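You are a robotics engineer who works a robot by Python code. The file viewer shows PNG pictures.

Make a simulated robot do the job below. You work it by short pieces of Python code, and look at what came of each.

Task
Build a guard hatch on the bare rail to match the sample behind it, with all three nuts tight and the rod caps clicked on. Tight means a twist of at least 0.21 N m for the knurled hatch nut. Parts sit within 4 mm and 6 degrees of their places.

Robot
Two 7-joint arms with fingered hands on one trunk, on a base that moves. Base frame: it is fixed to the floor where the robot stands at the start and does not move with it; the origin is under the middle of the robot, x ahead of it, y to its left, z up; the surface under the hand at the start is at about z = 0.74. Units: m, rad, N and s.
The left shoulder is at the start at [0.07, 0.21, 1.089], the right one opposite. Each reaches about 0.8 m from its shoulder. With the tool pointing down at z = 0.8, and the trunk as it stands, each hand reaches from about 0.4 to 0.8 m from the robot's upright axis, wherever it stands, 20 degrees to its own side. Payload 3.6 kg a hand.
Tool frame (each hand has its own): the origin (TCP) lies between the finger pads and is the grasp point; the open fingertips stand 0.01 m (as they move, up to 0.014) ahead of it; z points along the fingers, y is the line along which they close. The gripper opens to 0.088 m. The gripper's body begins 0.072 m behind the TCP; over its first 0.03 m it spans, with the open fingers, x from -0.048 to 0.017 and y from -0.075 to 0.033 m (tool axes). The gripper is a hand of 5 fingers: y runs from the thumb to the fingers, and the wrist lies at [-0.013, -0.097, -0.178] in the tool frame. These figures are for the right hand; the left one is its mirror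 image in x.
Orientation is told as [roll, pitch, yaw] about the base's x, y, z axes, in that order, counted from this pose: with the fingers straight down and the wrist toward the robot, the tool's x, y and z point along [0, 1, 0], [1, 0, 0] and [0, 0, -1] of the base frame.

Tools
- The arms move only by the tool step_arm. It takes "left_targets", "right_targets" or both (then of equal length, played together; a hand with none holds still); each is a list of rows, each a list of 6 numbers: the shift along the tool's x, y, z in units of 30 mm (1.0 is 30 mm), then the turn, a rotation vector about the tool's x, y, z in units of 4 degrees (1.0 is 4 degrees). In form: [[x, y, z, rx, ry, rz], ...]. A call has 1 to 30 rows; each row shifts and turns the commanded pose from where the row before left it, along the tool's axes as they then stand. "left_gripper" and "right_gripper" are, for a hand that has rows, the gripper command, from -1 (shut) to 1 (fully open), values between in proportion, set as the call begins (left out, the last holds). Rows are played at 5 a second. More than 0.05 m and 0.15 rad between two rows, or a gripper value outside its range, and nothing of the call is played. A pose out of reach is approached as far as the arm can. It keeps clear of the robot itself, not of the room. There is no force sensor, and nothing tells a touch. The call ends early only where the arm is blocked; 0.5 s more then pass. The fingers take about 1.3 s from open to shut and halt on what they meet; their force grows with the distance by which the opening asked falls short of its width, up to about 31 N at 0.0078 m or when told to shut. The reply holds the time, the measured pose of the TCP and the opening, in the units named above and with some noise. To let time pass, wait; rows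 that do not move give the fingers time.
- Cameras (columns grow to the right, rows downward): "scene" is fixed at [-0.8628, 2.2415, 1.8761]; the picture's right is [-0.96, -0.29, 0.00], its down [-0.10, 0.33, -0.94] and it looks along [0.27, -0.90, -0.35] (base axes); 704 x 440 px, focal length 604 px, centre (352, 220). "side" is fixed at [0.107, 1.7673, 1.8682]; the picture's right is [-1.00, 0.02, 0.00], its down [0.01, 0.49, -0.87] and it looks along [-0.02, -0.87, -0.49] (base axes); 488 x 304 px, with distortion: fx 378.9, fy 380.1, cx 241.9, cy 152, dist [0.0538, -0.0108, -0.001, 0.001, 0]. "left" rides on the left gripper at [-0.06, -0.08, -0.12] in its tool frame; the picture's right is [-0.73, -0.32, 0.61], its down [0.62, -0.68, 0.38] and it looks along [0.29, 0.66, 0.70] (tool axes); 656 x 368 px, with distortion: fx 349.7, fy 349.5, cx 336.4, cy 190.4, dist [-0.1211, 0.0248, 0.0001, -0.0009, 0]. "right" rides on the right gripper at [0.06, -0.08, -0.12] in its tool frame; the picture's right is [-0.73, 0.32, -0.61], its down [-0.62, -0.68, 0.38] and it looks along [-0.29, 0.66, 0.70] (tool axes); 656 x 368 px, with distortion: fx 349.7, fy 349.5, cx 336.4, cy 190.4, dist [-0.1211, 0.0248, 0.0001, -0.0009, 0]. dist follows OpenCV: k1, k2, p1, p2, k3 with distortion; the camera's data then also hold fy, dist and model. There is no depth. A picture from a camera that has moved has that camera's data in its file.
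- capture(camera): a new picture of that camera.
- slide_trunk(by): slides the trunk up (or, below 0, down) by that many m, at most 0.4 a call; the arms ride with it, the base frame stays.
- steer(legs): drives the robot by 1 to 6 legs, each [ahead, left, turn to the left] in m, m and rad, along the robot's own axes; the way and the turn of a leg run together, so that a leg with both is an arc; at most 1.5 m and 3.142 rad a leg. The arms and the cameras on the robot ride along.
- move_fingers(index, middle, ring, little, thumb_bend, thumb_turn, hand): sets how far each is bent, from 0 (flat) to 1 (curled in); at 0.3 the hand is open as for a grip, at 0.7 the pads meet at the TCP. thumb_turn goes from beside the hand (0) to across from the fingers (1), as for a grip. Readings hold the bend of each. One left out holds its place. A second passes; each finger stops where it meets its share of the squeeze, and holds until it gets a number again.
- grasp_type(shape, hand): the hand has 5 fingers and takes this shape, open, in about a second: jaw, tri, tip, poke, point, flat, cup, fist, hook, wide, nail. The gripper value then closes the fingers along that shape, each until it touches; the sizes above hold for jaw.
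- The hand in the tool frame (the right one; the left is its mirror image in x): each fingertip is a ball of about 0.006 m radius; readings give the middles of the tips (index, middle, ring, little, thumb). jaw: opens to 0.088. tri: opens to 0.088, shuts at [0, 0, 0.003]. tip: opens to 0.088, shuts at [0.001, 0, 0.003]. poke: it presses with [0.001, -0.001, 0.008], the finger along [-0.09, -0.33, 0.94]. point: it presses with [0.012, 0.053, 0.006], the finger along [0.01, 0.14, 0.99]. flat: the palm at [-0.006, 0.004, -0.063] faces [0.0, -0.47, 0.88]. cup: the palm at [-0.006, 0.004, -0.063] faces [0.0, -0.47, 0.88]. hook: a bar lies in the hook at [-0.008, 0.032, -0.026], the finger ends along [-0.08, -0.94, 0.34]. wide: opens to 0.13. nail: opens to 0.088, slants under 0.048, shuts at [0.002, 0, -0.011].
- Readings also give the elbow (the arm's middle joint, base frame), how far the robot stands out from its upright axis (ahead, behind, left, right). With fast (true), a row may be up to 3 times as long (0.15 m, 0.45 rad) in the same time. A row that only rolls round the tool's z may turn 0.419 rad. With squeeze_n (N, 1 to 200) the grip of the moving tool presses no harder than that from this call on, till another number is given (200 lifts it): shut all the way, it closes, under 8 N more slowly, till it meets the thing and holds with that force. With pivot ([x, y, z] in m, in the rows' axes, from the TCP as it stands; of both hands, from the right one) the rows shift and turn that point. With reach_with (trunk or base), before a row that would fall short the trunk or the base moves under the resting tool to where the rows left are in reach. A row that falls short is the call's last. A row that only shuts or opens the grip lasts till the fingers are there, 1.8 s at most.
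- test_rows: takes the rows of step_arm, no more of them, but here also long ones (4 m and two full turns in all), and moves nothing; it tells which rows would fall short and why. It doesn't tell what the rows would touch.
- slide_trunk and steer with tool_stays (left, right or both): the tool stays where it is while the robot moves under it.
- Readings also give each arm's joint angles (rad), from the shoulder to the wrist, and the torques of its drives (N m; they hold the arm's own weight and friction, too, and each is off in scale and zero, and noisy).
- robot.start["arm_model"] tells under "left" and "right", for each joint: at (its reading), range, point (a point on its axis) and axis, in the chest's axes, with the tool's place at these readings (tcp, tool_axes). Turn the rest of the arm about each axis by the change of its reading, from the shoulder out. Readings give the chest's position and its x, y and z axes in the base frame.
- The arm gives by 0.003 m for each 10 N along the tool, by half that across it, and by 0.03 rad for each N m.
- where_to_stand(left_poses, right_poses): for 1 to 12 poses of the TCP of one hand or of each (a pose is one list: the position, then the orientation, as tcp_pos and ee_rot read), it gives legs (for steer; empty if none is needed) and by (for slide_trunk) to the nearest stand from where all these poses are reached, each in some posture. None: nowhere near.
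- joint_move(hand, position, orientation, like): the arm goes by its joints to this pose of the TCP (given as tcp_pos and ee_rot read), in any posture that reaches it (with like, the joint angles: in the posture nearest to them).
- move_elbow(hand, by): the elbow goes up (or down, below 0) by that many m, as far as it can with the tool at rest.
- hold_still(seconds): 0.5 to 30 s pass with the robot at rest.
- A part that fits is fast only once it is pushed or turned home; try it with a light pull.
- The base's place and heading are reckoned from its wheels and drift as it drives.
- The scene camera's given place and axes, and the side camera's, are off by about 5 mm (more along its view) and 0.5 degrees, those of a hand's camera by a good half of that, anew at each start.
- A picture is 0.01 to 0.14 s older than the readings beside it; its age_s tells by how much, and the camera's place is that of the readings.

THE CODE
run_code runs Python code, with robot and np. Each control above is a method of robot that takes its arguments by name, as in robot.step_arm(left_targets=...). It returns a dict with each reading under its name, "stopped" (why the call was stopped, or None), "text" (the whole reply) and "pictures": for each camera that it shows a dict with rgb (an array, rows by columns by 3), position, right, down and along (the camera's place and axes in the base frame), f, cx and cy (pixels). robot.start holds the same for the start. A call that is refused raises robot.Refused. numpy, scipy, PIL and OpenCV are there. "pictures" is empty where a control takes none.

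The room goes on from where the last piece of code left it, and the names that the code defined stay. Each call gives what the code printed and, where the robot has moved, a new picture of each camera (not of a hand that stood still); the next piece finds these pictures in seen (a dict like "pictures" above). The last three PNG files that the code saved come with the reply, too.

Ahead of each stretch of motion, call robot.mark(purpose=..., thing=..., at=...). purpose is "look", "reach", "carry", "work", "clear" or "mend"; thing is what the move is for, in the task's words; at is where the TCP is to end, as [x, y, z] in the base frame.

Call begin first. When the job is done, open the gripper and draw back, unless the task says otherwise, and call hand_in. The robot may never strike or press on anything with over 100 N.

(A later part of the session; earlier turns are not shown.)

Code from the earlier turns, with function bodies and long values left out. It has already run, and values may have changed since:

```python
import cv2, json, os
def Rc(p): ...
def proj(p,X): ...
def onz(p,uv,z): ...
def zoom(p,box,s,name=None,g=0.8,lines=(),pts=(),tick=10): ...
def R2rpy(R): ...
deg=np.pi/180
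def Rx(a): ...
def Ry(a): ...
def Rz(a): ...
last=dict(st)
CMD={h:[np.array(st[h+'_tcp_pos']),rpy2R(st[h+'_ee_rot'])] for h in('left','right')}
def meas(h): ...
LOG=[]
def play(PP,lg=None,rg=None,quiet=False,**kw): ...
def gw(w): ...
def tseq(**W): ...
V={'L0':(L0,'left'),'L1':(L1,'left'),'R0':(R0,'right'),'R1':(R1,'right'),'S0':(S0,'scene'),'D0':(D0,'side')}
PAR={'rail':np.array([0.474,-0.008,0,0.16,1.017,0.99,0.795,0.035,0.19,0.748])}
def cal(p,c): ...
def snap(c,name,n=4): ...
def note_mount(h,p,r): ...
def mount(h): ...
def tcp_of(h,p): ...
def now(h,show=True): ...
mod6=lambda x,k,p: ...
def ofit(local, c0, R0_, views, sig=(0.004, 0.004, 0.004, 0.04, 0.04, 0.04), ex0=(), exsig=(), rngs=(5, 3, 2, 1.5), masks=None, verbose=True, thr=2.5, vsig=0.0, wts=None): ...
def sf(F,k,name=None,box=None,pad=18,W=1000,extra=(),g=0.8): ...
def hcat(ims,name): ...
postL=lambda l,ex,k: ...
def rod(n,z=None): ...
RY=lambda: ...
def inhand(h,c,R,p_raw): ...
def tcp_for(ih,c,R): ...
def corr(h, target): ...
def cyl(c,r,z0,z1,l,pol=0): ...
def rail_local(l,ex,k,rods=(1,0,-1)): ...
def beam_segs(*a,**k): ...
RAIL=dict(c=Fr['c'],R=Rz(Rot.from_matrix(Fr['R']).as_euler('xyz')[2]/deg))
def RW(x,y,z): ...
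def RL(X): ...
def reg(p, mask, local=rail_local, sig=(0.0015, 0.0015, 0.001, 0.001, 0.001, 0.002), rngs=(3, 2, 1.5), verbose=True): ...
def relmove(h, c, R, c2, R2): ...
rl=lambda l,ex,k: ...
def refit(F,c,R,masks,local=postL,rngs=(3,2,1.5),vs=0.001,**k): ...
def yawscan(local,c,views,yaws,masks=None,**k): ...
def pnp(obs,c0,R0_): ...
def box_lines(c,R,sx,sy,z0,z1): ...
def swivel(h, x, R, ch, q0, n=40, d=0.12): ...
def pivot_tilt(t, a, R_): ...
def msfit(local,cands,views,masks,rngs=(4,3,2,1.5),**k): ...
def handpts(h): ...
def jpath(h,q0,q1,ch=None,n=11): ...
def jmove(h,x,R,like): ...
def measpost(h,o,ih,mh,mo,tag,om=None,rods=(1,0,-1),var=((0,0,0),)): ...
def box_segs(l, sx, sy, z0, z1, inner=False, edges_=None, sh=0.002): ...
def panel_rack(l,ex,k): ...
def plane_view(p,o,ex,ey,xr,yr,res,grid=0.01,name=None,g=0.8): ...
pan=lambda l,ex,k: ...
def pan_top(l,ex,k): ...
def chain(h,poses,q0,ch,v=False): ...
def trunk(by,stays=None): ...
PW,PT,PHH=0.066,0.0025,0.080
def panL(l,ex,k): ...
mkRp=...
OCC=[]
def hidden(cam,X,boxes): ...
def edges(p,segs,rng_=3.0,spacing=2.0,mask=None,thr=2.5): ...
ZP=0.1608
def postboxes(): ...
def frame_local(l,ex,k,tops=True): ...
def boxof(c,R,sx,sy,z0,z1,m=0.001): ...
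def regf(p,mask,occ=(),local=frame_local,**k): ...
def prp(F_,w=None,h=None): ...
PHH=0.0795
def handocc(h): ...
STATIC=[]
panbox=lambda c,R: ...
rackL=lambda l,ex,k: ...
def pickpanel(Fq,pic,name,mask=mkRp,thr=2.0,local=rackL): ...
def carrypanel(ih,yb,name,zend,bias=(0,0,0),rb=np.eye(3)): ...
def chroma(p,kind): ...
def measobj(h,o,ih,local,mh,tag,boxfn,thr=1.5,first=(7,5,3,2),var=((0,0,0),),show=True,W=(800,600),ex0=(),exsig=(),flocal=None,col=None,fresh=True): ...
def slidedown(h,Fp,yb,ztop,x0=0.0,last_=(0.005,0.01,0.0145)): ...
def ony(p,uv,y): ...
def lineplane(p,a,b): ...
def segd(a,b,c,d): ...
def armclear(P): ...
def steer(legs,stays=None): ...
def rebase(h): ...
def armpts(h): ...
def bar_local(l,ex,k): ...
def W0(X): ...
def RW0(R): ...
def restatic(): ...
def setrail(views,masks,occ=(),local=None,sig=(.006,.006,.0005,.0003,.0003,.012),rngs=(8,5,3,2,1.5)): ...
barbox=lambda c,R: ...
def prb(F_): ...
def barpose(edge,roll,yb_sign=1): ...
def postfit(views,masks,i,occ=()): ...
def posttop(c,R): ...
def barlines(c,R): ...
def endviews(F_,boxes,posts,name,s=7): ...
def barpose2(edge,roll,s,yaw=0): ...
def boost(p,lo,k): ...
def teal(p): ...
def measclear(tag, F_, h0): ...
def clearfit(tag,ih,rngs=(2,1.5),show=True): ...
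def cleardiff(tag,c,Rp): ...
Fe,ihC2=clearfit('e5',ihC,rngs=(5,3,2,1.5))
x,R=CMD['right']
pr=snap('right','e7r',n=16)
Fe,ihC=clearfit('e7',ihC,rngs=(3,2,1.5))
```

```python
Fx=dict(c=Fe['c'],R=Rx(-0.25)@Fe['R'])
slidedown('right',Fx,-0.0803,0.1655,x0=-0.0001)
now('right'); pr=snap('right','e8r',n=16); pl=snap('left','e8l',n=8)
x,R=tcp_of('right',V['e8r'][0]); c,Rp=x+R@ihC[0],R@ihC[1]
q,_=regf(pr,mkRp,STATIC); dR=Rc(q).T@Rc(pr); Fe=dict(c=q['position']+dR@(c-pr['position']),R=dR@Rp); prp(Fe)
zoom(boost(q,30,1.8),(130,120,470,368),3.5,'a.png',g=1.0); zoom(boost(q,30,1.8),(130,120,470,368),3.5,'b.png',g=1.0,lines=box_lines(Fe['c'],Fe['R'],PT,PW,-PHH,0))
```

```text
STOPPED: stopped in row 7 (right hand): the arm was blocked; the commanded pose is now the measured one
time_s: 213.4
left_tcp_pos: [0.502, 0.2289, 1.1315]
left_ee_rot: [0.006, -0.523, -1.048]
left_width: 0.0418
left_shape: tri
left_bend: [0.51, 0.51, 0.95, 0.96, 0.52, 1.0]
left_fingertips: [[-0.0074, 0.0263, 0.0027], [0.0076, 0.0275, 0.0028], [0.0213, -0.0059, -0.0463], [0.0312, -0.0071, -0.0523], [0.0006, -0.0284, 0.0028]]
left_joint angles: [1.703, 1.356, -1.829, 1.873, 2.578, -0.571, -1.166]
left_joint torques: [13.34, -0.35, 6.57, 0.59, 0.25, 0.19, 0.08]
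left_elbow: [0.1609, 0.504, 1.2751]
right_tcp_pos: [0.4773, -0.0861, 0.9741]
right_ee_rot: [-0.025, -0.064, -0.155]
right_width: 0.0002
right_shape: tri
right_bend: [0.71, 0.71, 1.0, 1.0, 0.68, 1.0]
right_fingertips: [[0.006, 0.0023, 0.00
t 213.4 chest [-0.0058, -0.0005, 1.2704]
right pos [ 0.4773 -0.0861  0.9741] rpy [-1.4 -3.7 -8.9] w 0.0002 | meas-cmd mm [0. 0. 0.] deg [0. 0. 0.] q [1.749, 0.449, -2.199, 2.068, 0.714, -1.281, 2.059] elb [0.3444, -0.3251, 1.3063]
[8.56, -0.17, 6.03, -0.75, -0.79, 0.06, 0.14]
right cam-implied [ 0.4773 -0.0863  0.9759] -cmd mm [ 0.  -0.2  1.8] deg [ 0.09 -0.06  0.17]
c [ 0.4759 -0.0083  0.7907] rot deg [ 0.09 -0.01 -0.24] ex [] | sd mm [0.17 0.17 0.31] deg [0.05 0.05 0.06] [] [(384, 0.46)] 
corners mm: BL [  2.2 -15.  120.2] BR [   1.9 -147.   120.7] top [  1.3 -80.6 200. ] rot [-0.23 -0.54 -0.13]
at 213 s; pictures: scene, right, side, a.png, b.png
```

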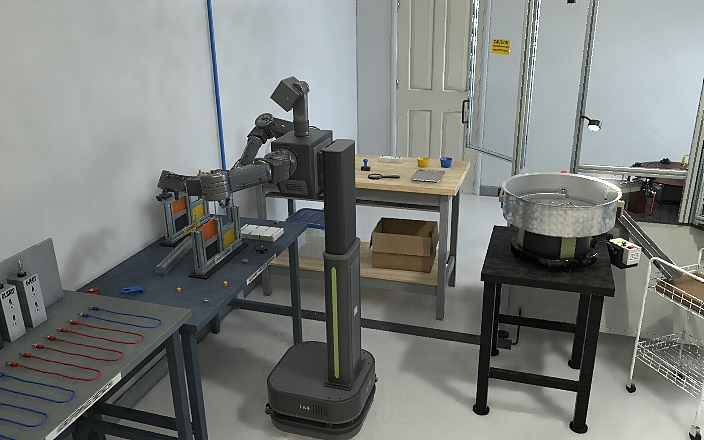

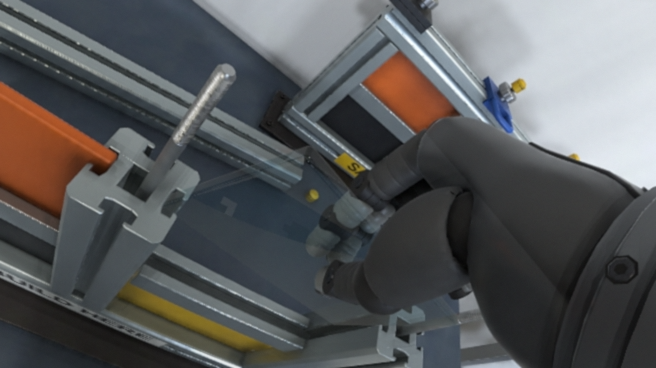

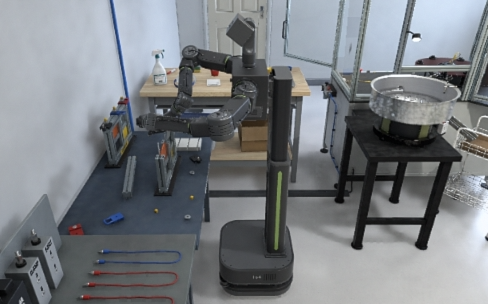

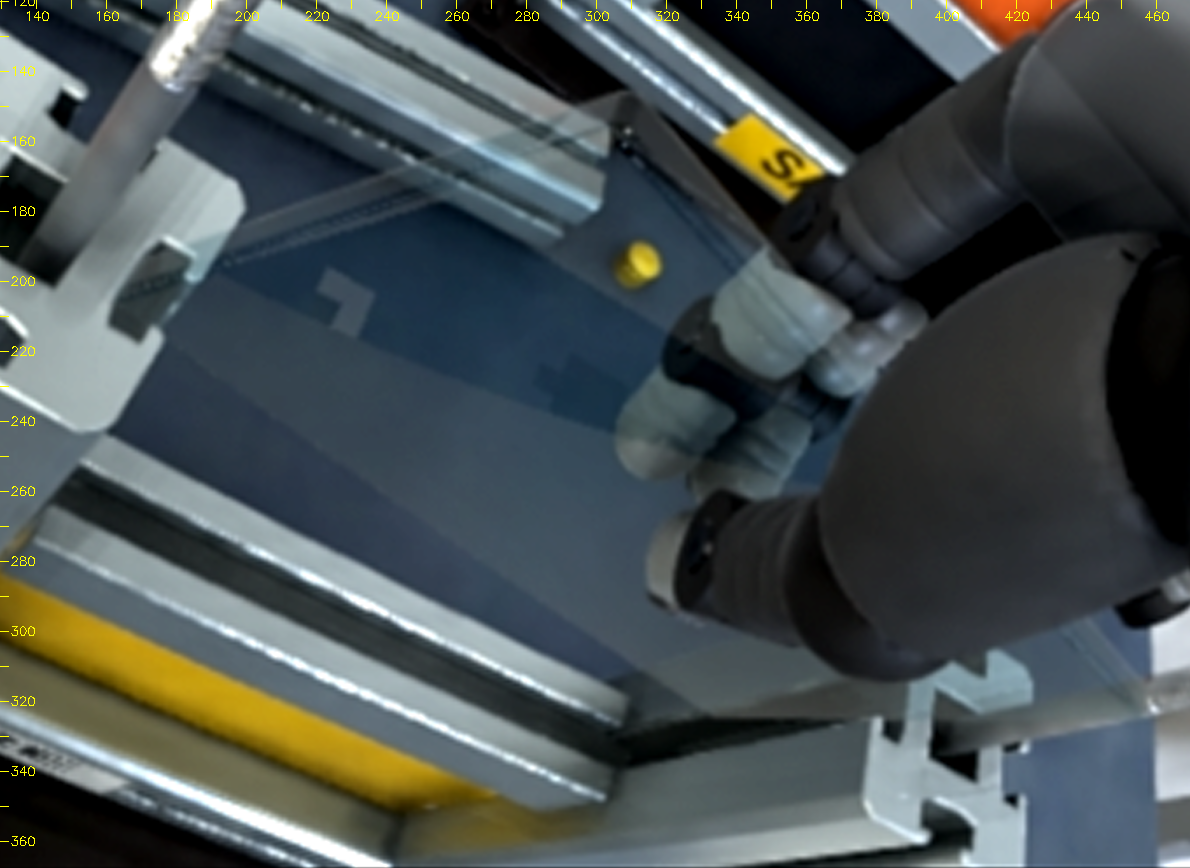

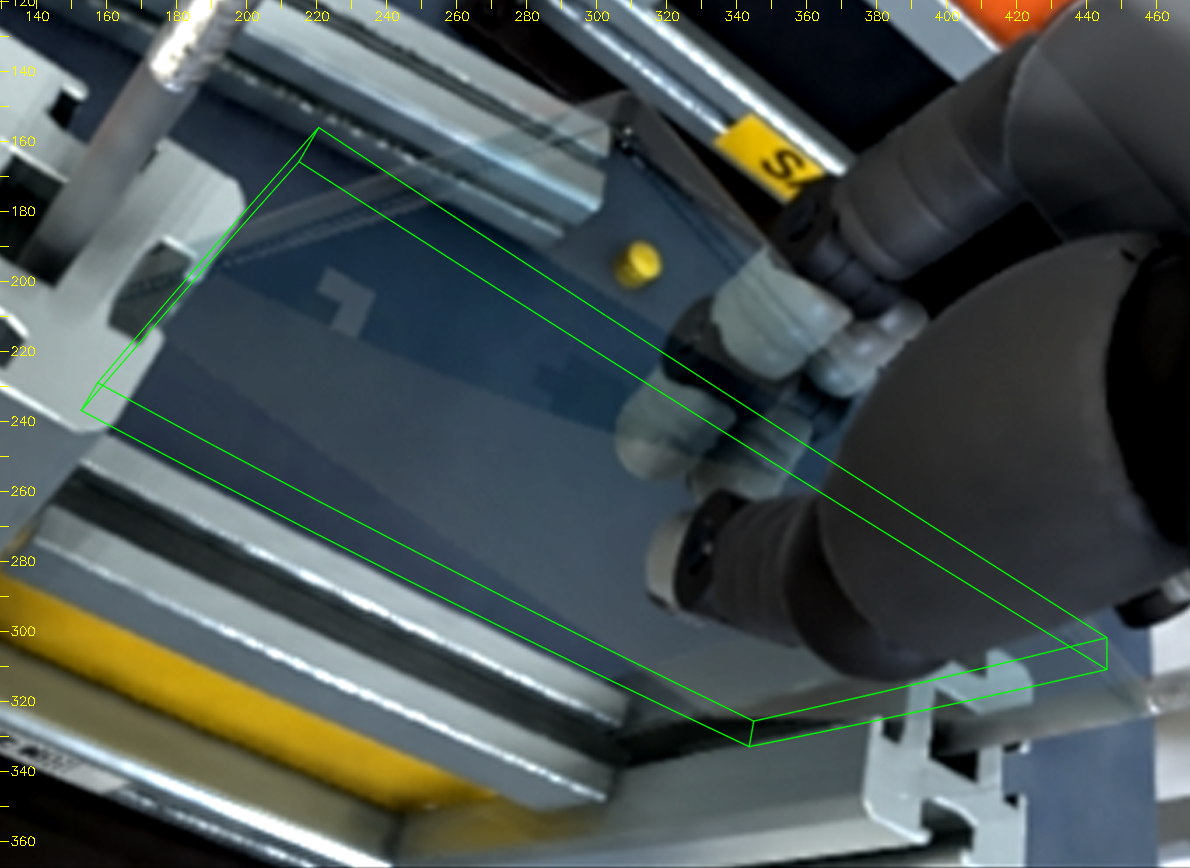

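```python
print(LOG[-1]['text'][-900:])
c2,R2=pnp([(q,(PT,PW,0),(308,145.5)),(q,(-PT,PW,0),(309,158)),(q,(-PT,-PW,-PHH),(335,325)),(q,(-PT,-PW,0),(460,323.5))],RW(0,-0.095,0.21),RAIL['R']@Rx(20))
OCC[:]=postboxes()+STATIC
Fe=ofit(panL,c2,R2,[boost(q,20,2.5)],masks=[mkRp],rngs=(4,3,2,1.5),thr=0.8); OCC[:]=[]
prp(Fe); print('top corners',[np.round(RL(Fe['c']+Fe['R']@[0,s*PW,0])*1e3,1) for s in(1,-1)], 'tcp',np.round(RL(meas('right')[0])*1e3,1))
PTs=[(l,(255,255,0)) for i in(0,-1) for l in posttop(RW(0,0.16*i,ZP),RAIL['R'])]
zoom(boost(q,30,1.8),(130,120,470,368),3.5,'a.png',g=1.0,lines=box_lines(Fe['c'],Fe['R'],PT,PW,-PHH,0)+PTs)
hcat([zoom(boost(q,40,2),(130,160,220,250),9,g=1.0),zoom(boost(q,40,2),(320,290,430,368),8,g=1.0)],'b.png')
zoom(pl,(500,40,640,260),5,'c.png',g=0.9)
```

```text
773, -0.0861, 0.9741]
right_ee_rot: [-0.025, -0.064, -0.155]
right_width: 0.0002
right_shape: tri
right_bend: [0.71, 0.71, 1.0, 1.0, 0.68, 1.0]
right_fingertips: [[0.006, 0.0023, 0.0018], [-0.0066, 0.0038, 0.0019], [-0.0211, -0.0037, -0.0551], [-0.0303, -0.0047, -0.0583], [-0.0059, -0.0095, 0.0022]]
right_joint angles: [1.749, 0.449, -2.199, 2.068, 0.714, -1.281, 2.059]
right_joint torques: [8.56, -0.17, 6.03, -0.75, -0.79, 0.06, 0.14]
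right_elbow: [0.3444, -0.3251, 1.3063]
right joints allow a turn about the tool's z of: [1.745, -1.047]
trunk travel left (down, up): [-0.808, 0.132]
robot x, y, heading: [-0.0092, -0.0069, -0.007]
stands out: [0.547, 0.267, 0.57, 0.393]
chest position: [-0.0058, -0.0005, 1.2704]
chest axes: [[1.0, -0.0061, -0.0013], [0.0061, 1.0, -0.0007], [0.0013, 0.0007, 1.0]]
stopped in row 7 (right hand): the arm was blocked; the commanded pose is now the measured one
pnp res [ 2.7 -0.1 -2.6  0.1 -0.   0.3 -0.  -0.4]
c [ 0.4705 -0.1023  1.0079] rot deg [16.31 -4.74  0.62] ex [] | sd mm [0.55 0.25 0.59] deg [0.21 0.25 0.16] [] [(170, 0.2)] 
corners mm: BL [ -1.8  -7.5 161.9] BR [   2.4 -134.1  124.9] top [ -5.8 -93.2 219.4] rot [16.31 -4.74  0.52]
top corners [array([ -7.9, -29.8, 237.9]), array([  -3.7, -156.5,  201. ])] tcp [  1.  -77.  185.6]
at 213 s; pictures: a.png, b.png, c.png
```

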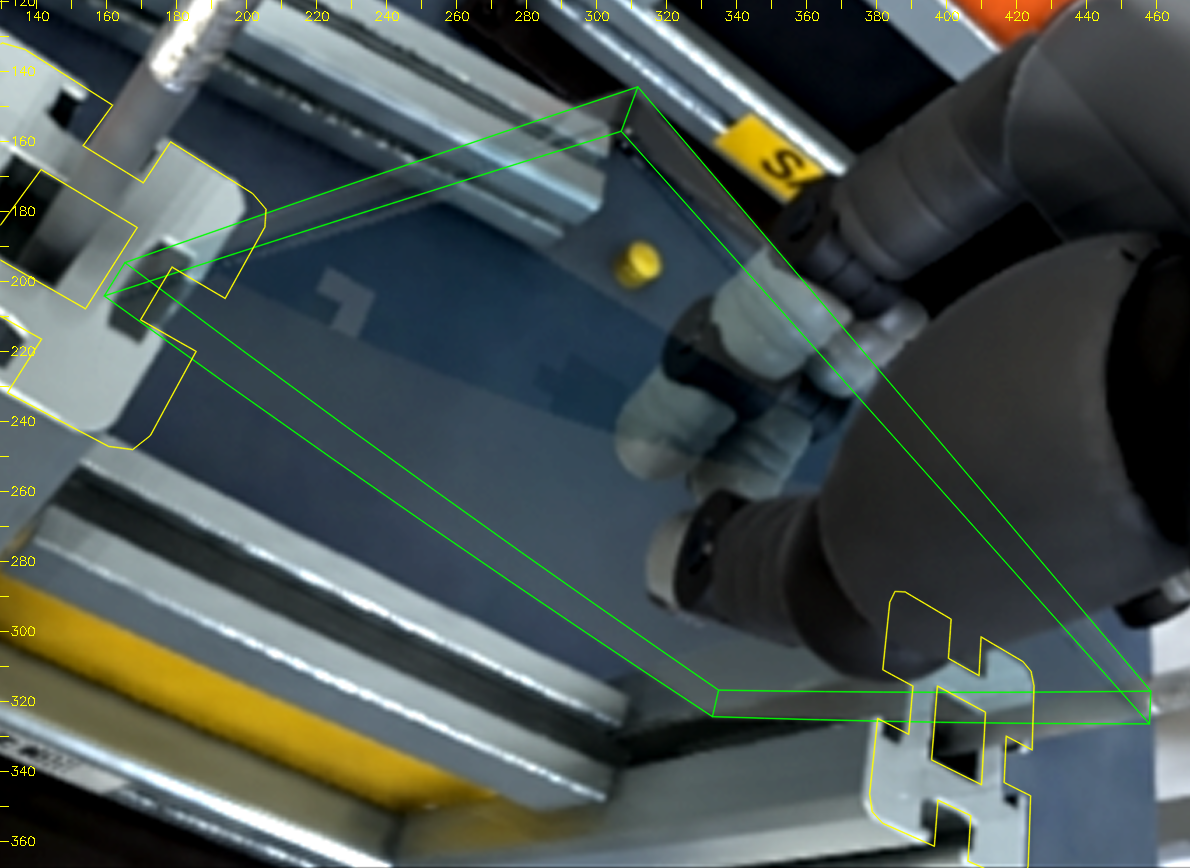

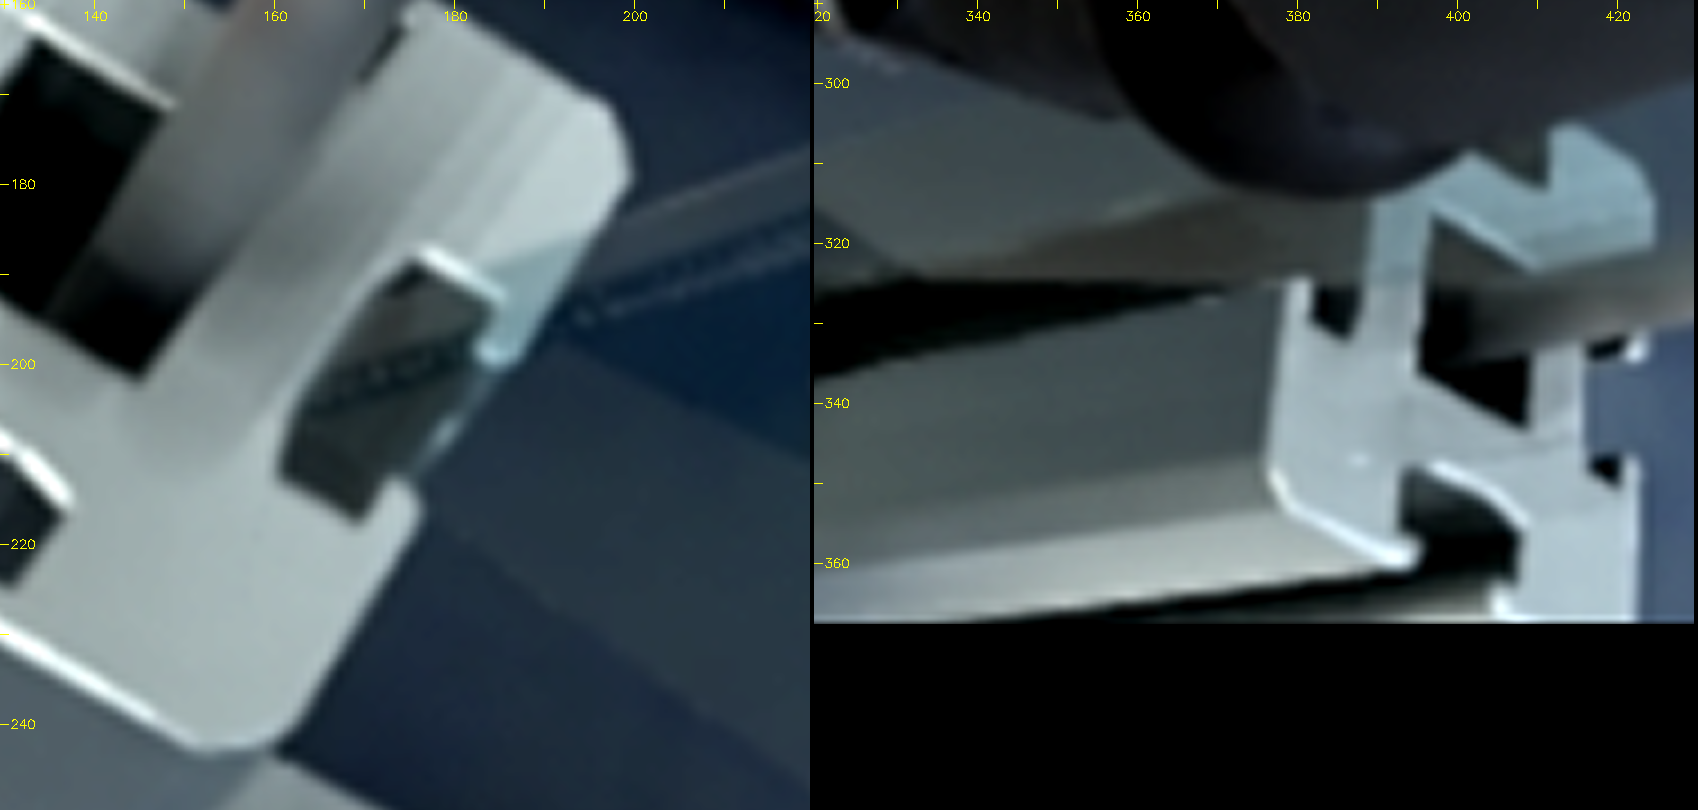

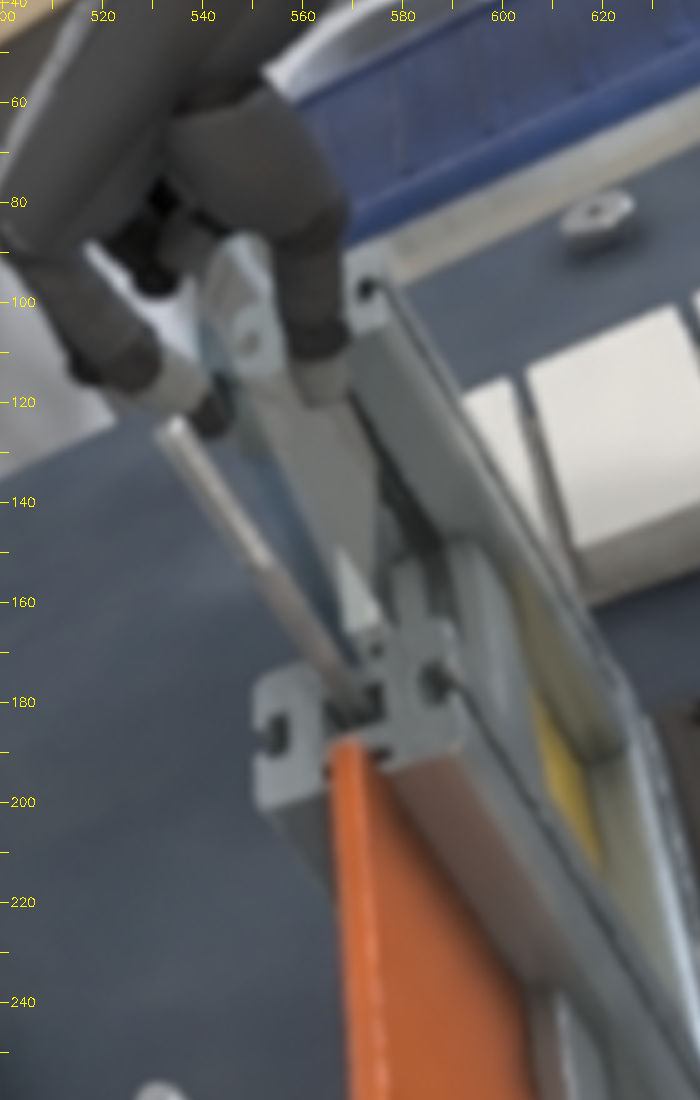

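```python
CMD['right']=list(now('right',False))
Pn=RW(0,-0.0095,0.157); x,R=CMD['right']
ws=[]
for a,dy in [(-2,-0.0003),(-4.5,-0.0013),(-7,-0.0024),(-9,-0.0032)]:
    ws.append((Pn+Rx(a)@(x-Pn)+[-0.0008,dy,0],Rx(a)@R)); print(np.round(RL(ws[-1][0])*1e3,1))
robot.mark(purpose='mend',thing='clear panel',at=ws[-1][0].tolist())
if tseq(right=ws):
    play({'right':ws}); print(last['right_joint torques'],last['right_fingertips'])
    now('right'); pr=snap('right','e9r',n=16); pl=snap('left','e9l',n=8)
    q,_=regf(pr,mkRp,STATIC)
    zoom(boost(q,30,1.8),(130,120,470,368),3.5,'a.png',g=1.0,lines=PTs)
    zoom(pl,(500,40,640,260),4,'c.png',g=0.9)
```

```text
[  0.3 -76.4 189.8]
[  0.3 -75.9 192.7]
[  0.3 -75.4 195.5]
[  0.3 -74.8 197.7]
every row is in reach
t 214.7 chest [-0.0042, 0.0002, 1.275]
right pos [ 0.4762 -0.0846  0.9869] rpy [-10.2  -5.2  -8.2] w 0.0002 | meas-cmd mm [-0.3 -0.7  0.8] deg [ 0.05 -0.14 -0.15] q [1.841, 0.291, -2.274, 2.035, 0.846, -1.342, 2.063] elb [0.3547, -0.2806, 1.3372]
[9.28, -0.06, 5.75, -0.79, -0.43, -0.39, 0.0] [[0.0058, 0.0036, 0.0031], [-0.0064, 0.0057, 0.0025], [-0.0211, -0.0037, -0.0551], [-0.0303, -0.0047, -0.0583], [-0.0058, -0.009, 0.0019]]
right cam-implied [ 0.4759 -0.0847  0.9869] -cmd mm [-0.7 -0.8  0.8] deg [ 0.07 -0.13 -0.17]
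c [ 0.475  -0.0083  0.7904] rot deg [ 0.17 -0.02 -0.28] ex [] | sd mm [0.19 0.12 0.24] deg [0.03 0.05 0.06] [] [(559, 0.41)]
at 215 s; pictures: scene, right, side, a.png, c.png
```

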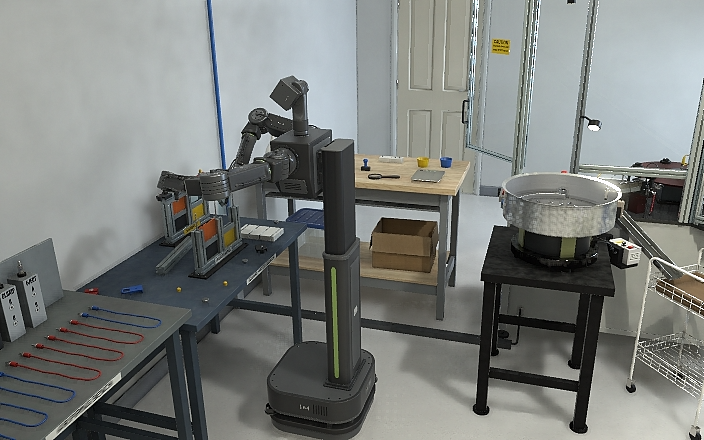

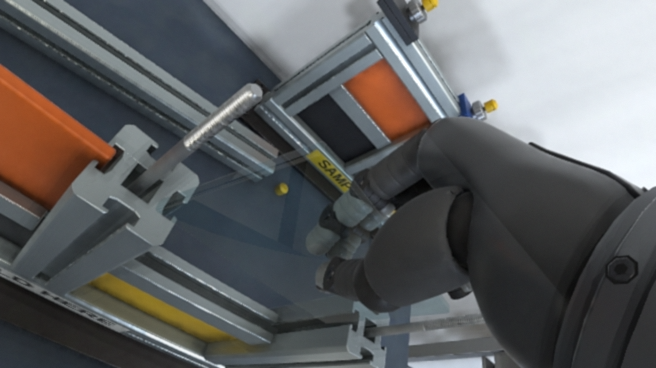

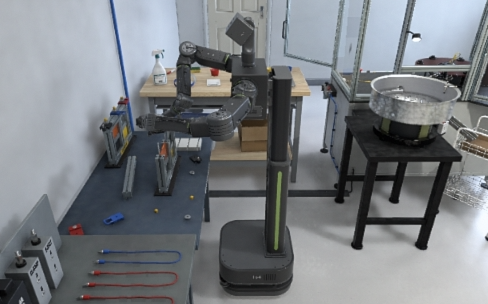

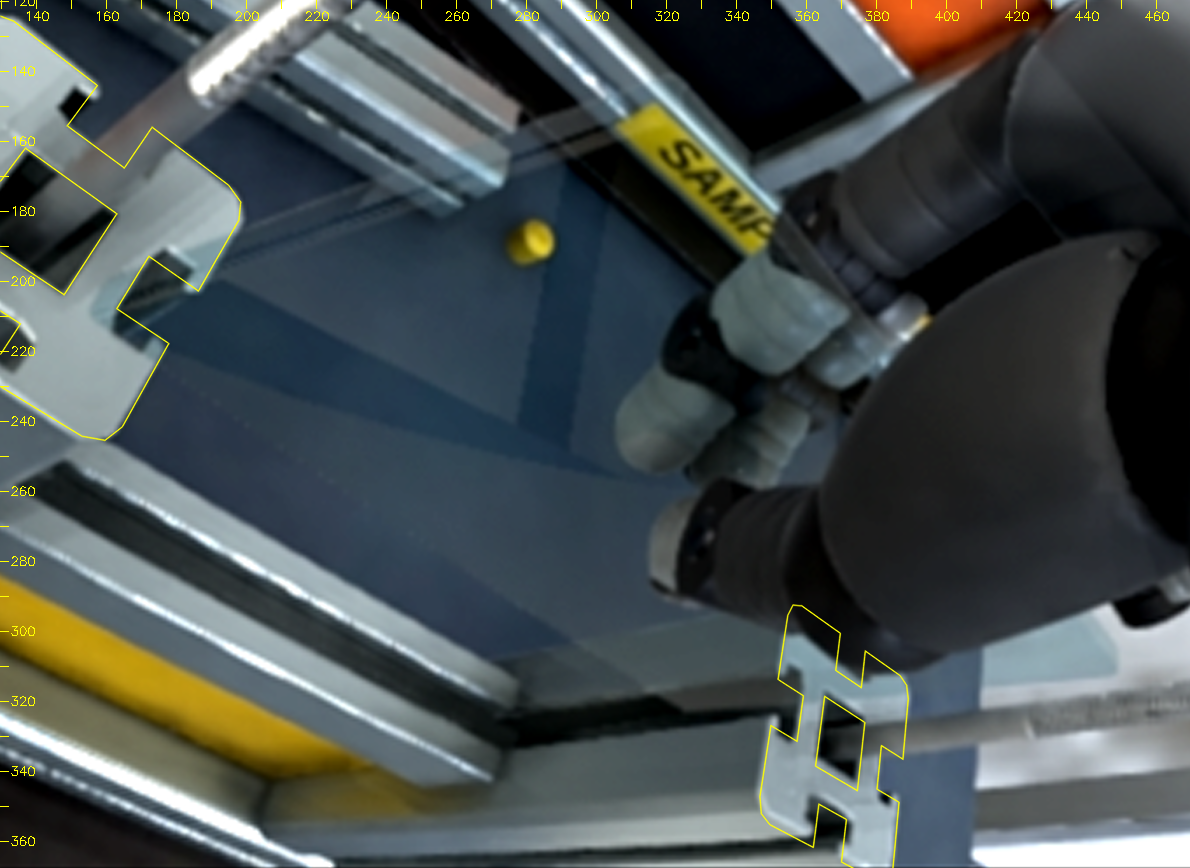

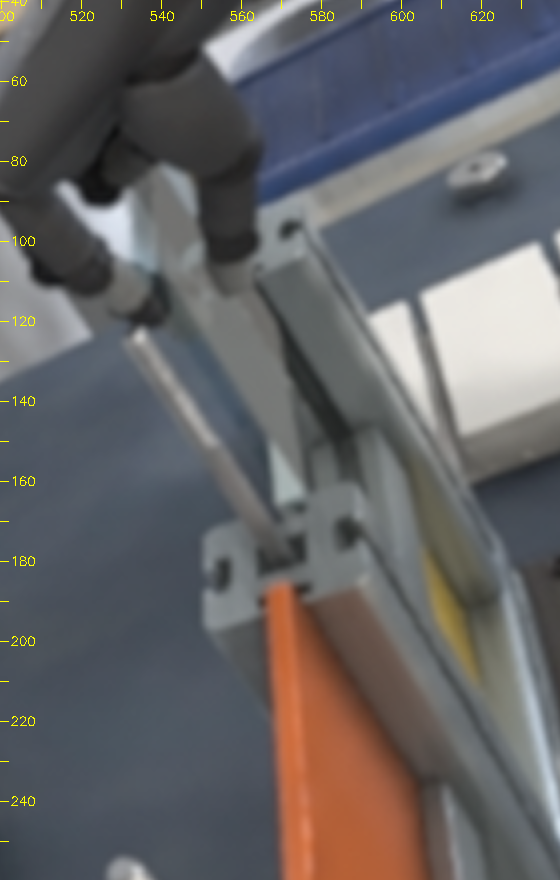

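```python
c2,R2=pnp([(q,(PT,PW,0),(309,143)),(q,(-PT,PW,-PHH),(155.5,210)),(q,(-PT,-PW,-PHH),(326,324)),(q,(-PT,-PW,0),(450,313))],RW(0,-0.085,0.23),RAIL['R']@Rx(8))
m=mkRp.copy()
OCC[:]=postboxes()+STATIC
Fe=ofit(panL,c2,R2,[boost(q,20,2.0)],masks=[m],rngs=(3,2,1.5),thr=0.8); OCC[:]=[]
prp(Fe); print('top corners',[np.round(RL(Fe['c']+Fe['R']@[0,s*PW,0])*1e3,1) for s in(1,-1)], 'tcp',np.round(RL(meas('right')[0])*1e3,1))
sf(Fe,0,'a.png',g=1.0)
ql,qd=cleardiff('e9',Fe['c'],Fe['R']); L=box_lines(Fe['c'],Fe['R'],PT,PW,-PHH,0)
hcat([zoom(boost(ql,30,1.5),(520,60,600,200),6,g=1.0),zoom(qd,(520,60,600,200),6,g=1.0),zoom(qd,(520,60,600,200),6,g=1.0,lines=L+PTs)],'b.png')
hcat([zoom(boost(q,40,2),(135,170,215,250),9,g=1.0),zoom(boost(q,40,2),(300,290,410,368),8,g=1.0)],'c.png')
```

```text
pnp res [ 0.2 -0.7 -0.2  0.8  1.2 -0.9 -1.2  1. ]
c [ 0.4773 -0.0967  1.0162] rot deg [9.04 0.54 3.36] ex [] | sd mm [0.52 0.38 0.68] deg [0.27 0.24 0.21] [] [(160, 0.21)] 
corners mm: BL [ -4.  -10.1 159.6] BR [   3.2 -140.3  138.9] top [  1.  -87.6 227.8] rot [9.04 0.54 3.26]
top corners [array([ -2.6, -22.5, 238.1]), array([   4.7, -152.7,  217.4])] tcp [ -0.1 -75.5 198.4]
c [ 0.4749 -0.0061  0.789 ] rot deg [-0.01  0.02  0.06] ex [] | sd mm [0.19 0.51 0.63] deg [0.05 0.05 0.05] [] [(430, 0.33)] 
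shift [0.3939 1.1368]
at 215 s; pictures: a.png, b.png, c.png
```

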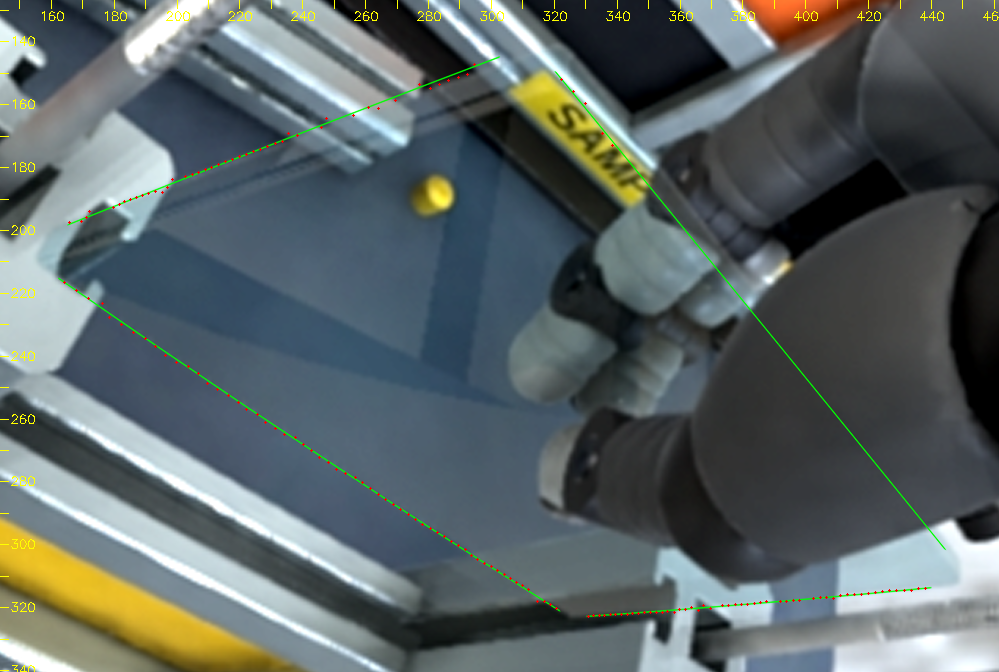

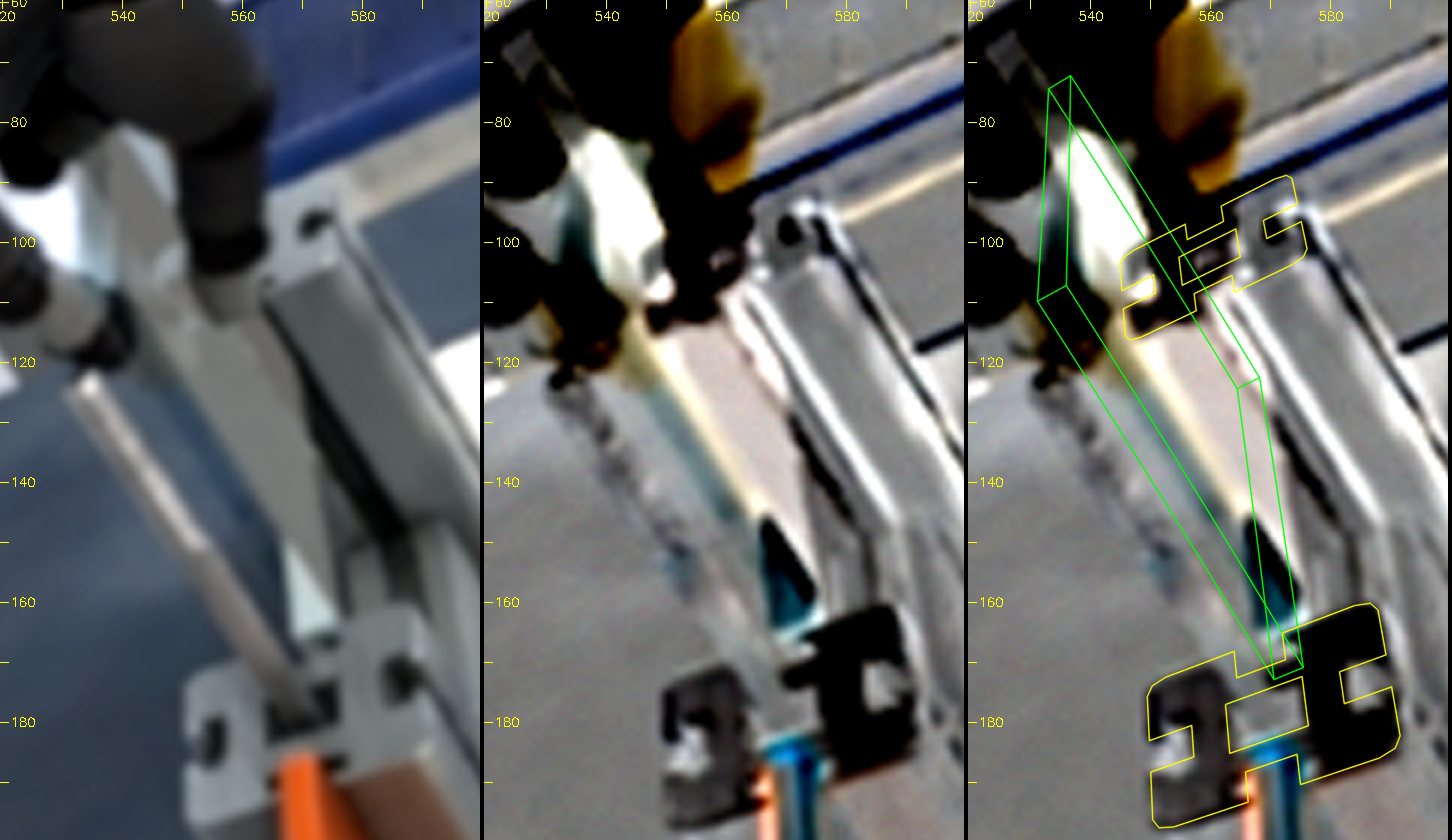

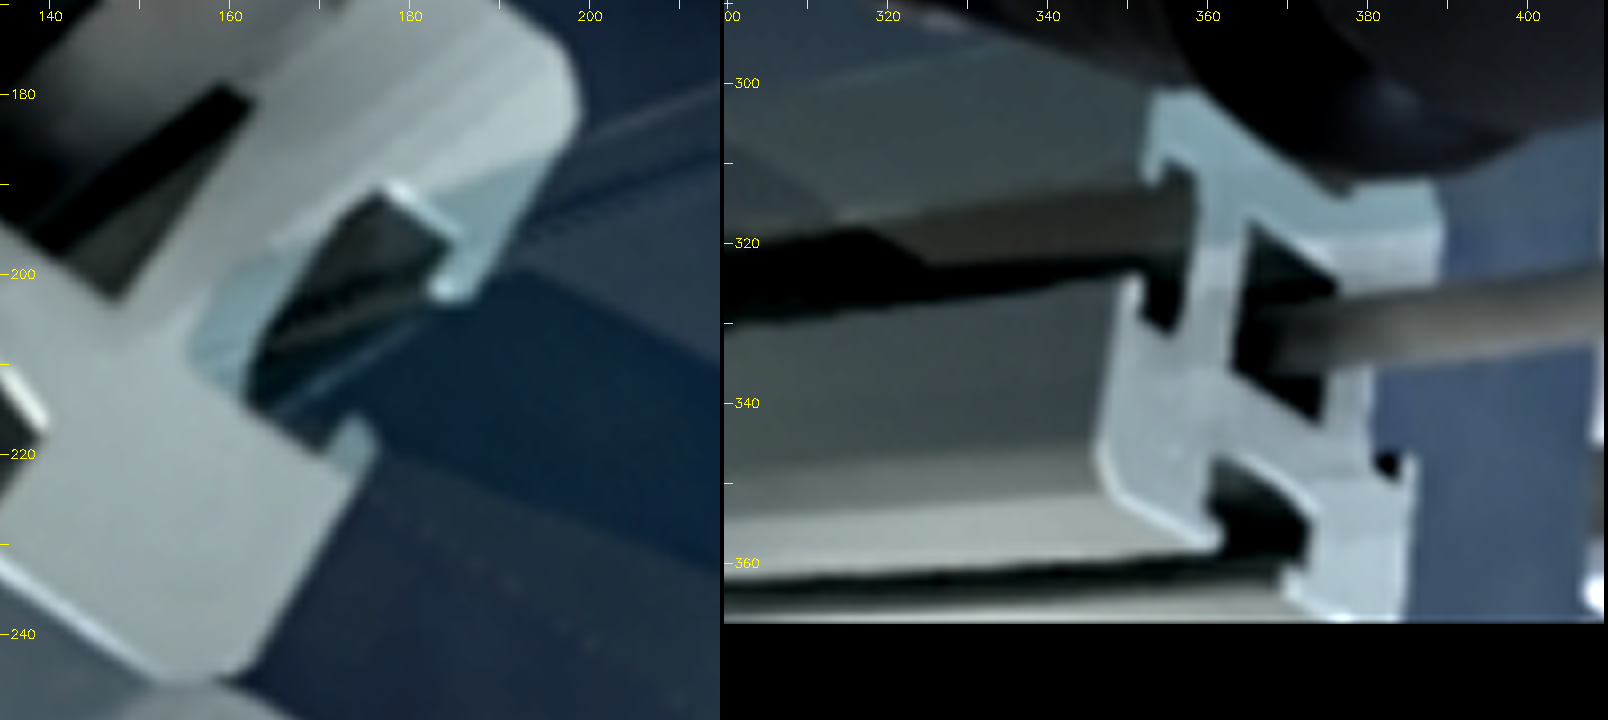

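```python
for z in (0,0.002,0.004,0.006):
    print(z,[np.round(RL(onz(q,uv,RW(0,0,ZP+z)[2]))*1e3,1) for uv in [(155,210),(161,199)]])
print('slot pts',[np.round(RL(onz(q,uv,RW(0,0,ZP)[2]))*1e3,1) for uv in [(173.5,215.5),(177,218),(183,202),(187,203),(162,214),(176.5,190.5),(165,205),(171,196)]])
print('far',[np.round(RL(onz(q,uv,RW(0,0,ZP)[2]))*1e3,1) for uv in [(350,323.5),(353,313),(358,320),(358,312)]])
for t in ['e7','e6','e5']:
    pr_=cal(*V[t+'r']); print(t,np.round(RL(tcp_of('right',V[t+'r'][0])[0])*1e3,1))
print(PAR['mright'])
```

```text
0 [array([ -7.1, -10.3, 160.8]), array([ -1.3, -10. , 160.8])]
0.002 [array([ -8.1,  -9.8, 162.8]), array([ -2.4,  -9.6, 162.8])]
0.004 [array([ -9.1,  -9.4, 164.8]), array([ -3.6,  -9.2, 164.8])]
0.006 [array([-10.2,  -9. , 166.8]), array([ -4.7,  -8.8, 166.8])]
slot pts [array([ -4.5, -18. , 160.8]), array([ -4.5, -19.8, 160.8]), array([  3.5, -18.6, 160.8]), array([  4.3, -20.4, 160.8]), array([ -6.8, -13.5, 160.8]), array([  6.4, -13.6, 160.8]), array([ -2.6, -12.7, 160.8]), array([  2.6, -12.9, 160.8])]
far [array([  -2.2, -139.7,  160.8]), array([   5. , -141. ,  160.8]), array([   2.8, -146.7,  160.8]), array([   7.6, -145.6,  160.8])]
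e7 [ -1.  -77.1 222.5]
e6 [ -0.4 -76.3 229.8]
e5 [  0.4 -77.6 229.5]
[-0.0002  0.001  -0.0034  0.0014  0.0034 -0.002 ]
at 215 s; pictures: none, as the robot has not moved
```

```python
def panpose(corner,roll,yaw=0,s=1,pitch=0):
    R=RAIL['R']@Rz(yaw)@Ry(pitch)@Rx(roll); return RW(*corner)-R@[0,s*PW,-PHH],R
nc=Fe['c']+Fe['R']@[0,PW,-PHH]; cT=Fe['c']+(RW(-0.0048,-0.0099,0.162)-nc); RT=Fe['R']
ws=[relmove('right',cT,RT,*panpose(*a)) for a in [((-0.0035,-0.0108,0.1630),7.8,2.2),((-0.0015,-0.0122,0.1632),6.4,0.8),((-0.0002,-0.0134,0.1630),5.3,-0.5)]]
for w in ws: print(np.round(RL(w[0])*1e3,1),np.round(R2rpy(w[1])/deg,1))
def clearlook(tag,c,Rp,rngs=(4,3,2,1.5),nbox=(135,170,215,250),fbox=(300,290,410,368)):
    now('right'); pr=snap('right',tag+'r',n=16); snap('left',tag+'l',n=8)
    q,_=regf(pr,mkRp,[panbox(c,Rp)]+STATIC)
    m=mkRp.copy(); uv=proj(q,[RW(0,-0.16,ZP),RW(0,-0.16,0.24)]); cv2.line(m,tuple(np.round(uv[0]).astype(int).tolist()),tuple(np.round(uv[1]).astype(int).tolist()),1,13)
    OCC[:]=postboxes()+STATIC
    F=msfit(panL,[(c,Rz(a)@Rx(b)@Rp) for a,b in((0,0),(-2,0),(2,0),(0,2),(0,-2))],[boost(q,20,2.0)],[m],rngs=rngs,thr=0.8,sig=(.0015,.0015,.0015,.03,.02,.03)); OCC[:]=[]
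    prp(F); sf(F,0,'a.png',g=1.0); F['q']=q
    hcat([zoom(boost(q,40,2),nbox,9,g=1.0),zoom(boost(q,40,2),fbox,8,g=1.0)],'c.png')
    print('torques',last['right_joint torques'])
    return F
if tseq(right=ws):
    play({'right':ws}); Fe=clearlook('e10',*panpose((-0.0002,-0.0134,0.1630),5.3,-0.3))
```

```text
[  0.  -75.  200.1] [-11.4  -5.8  -9. ]
[  0.4 -75.6 201.8] [-12.8  -6.1 -10.2]
[  0.3 -76.  202.8] [-13.8  -6.3 -11.4]
every row is in reach
t 215.6 chest [-0.0053, 0.0007, 1.27]
right pos [ 0.4778 -0.0867  0.9914] rpy [-13.9  -6.1 -11.4] w 0.0002 | meas-cmd mm [ 1.2 -1.6  0.1] deg [0.02 0.21 0.02] q [1.915, 0.192, -2.321, 2.005, 0.97, -1.361, 2.107] elb [0.3533, -0.2496, 1.3562]
right cam-implied [ 0.4772 -0.0861  0.993 ] -cmd mm [ 0.6 -1.   1.7] deg [-0.02  0.13  0.13]
c [ 0.4762 -0.0083  0.7904] rot deg [ 0.09  0.01 -0.34] ex [] | sd mm [0.21 0.18 0.3 ] deg [0.05 0.05 0.05] [] [(530, 0.46)] 
scores [89, 20, 95, 33, 96]
corners mm: BL [ -2.2 -13.2 163.1] BR [   1.9 -144.5  150.2] top [ -1.3 -86.7 235.8] rot [ 5.62 -1.02  1.7 ]
torques [8.87, 0.34, 5.37, -1.05, -0.37, -0.41, 0.03]
at 216 s; pictures: scene, right, side, a.png, c.png
```

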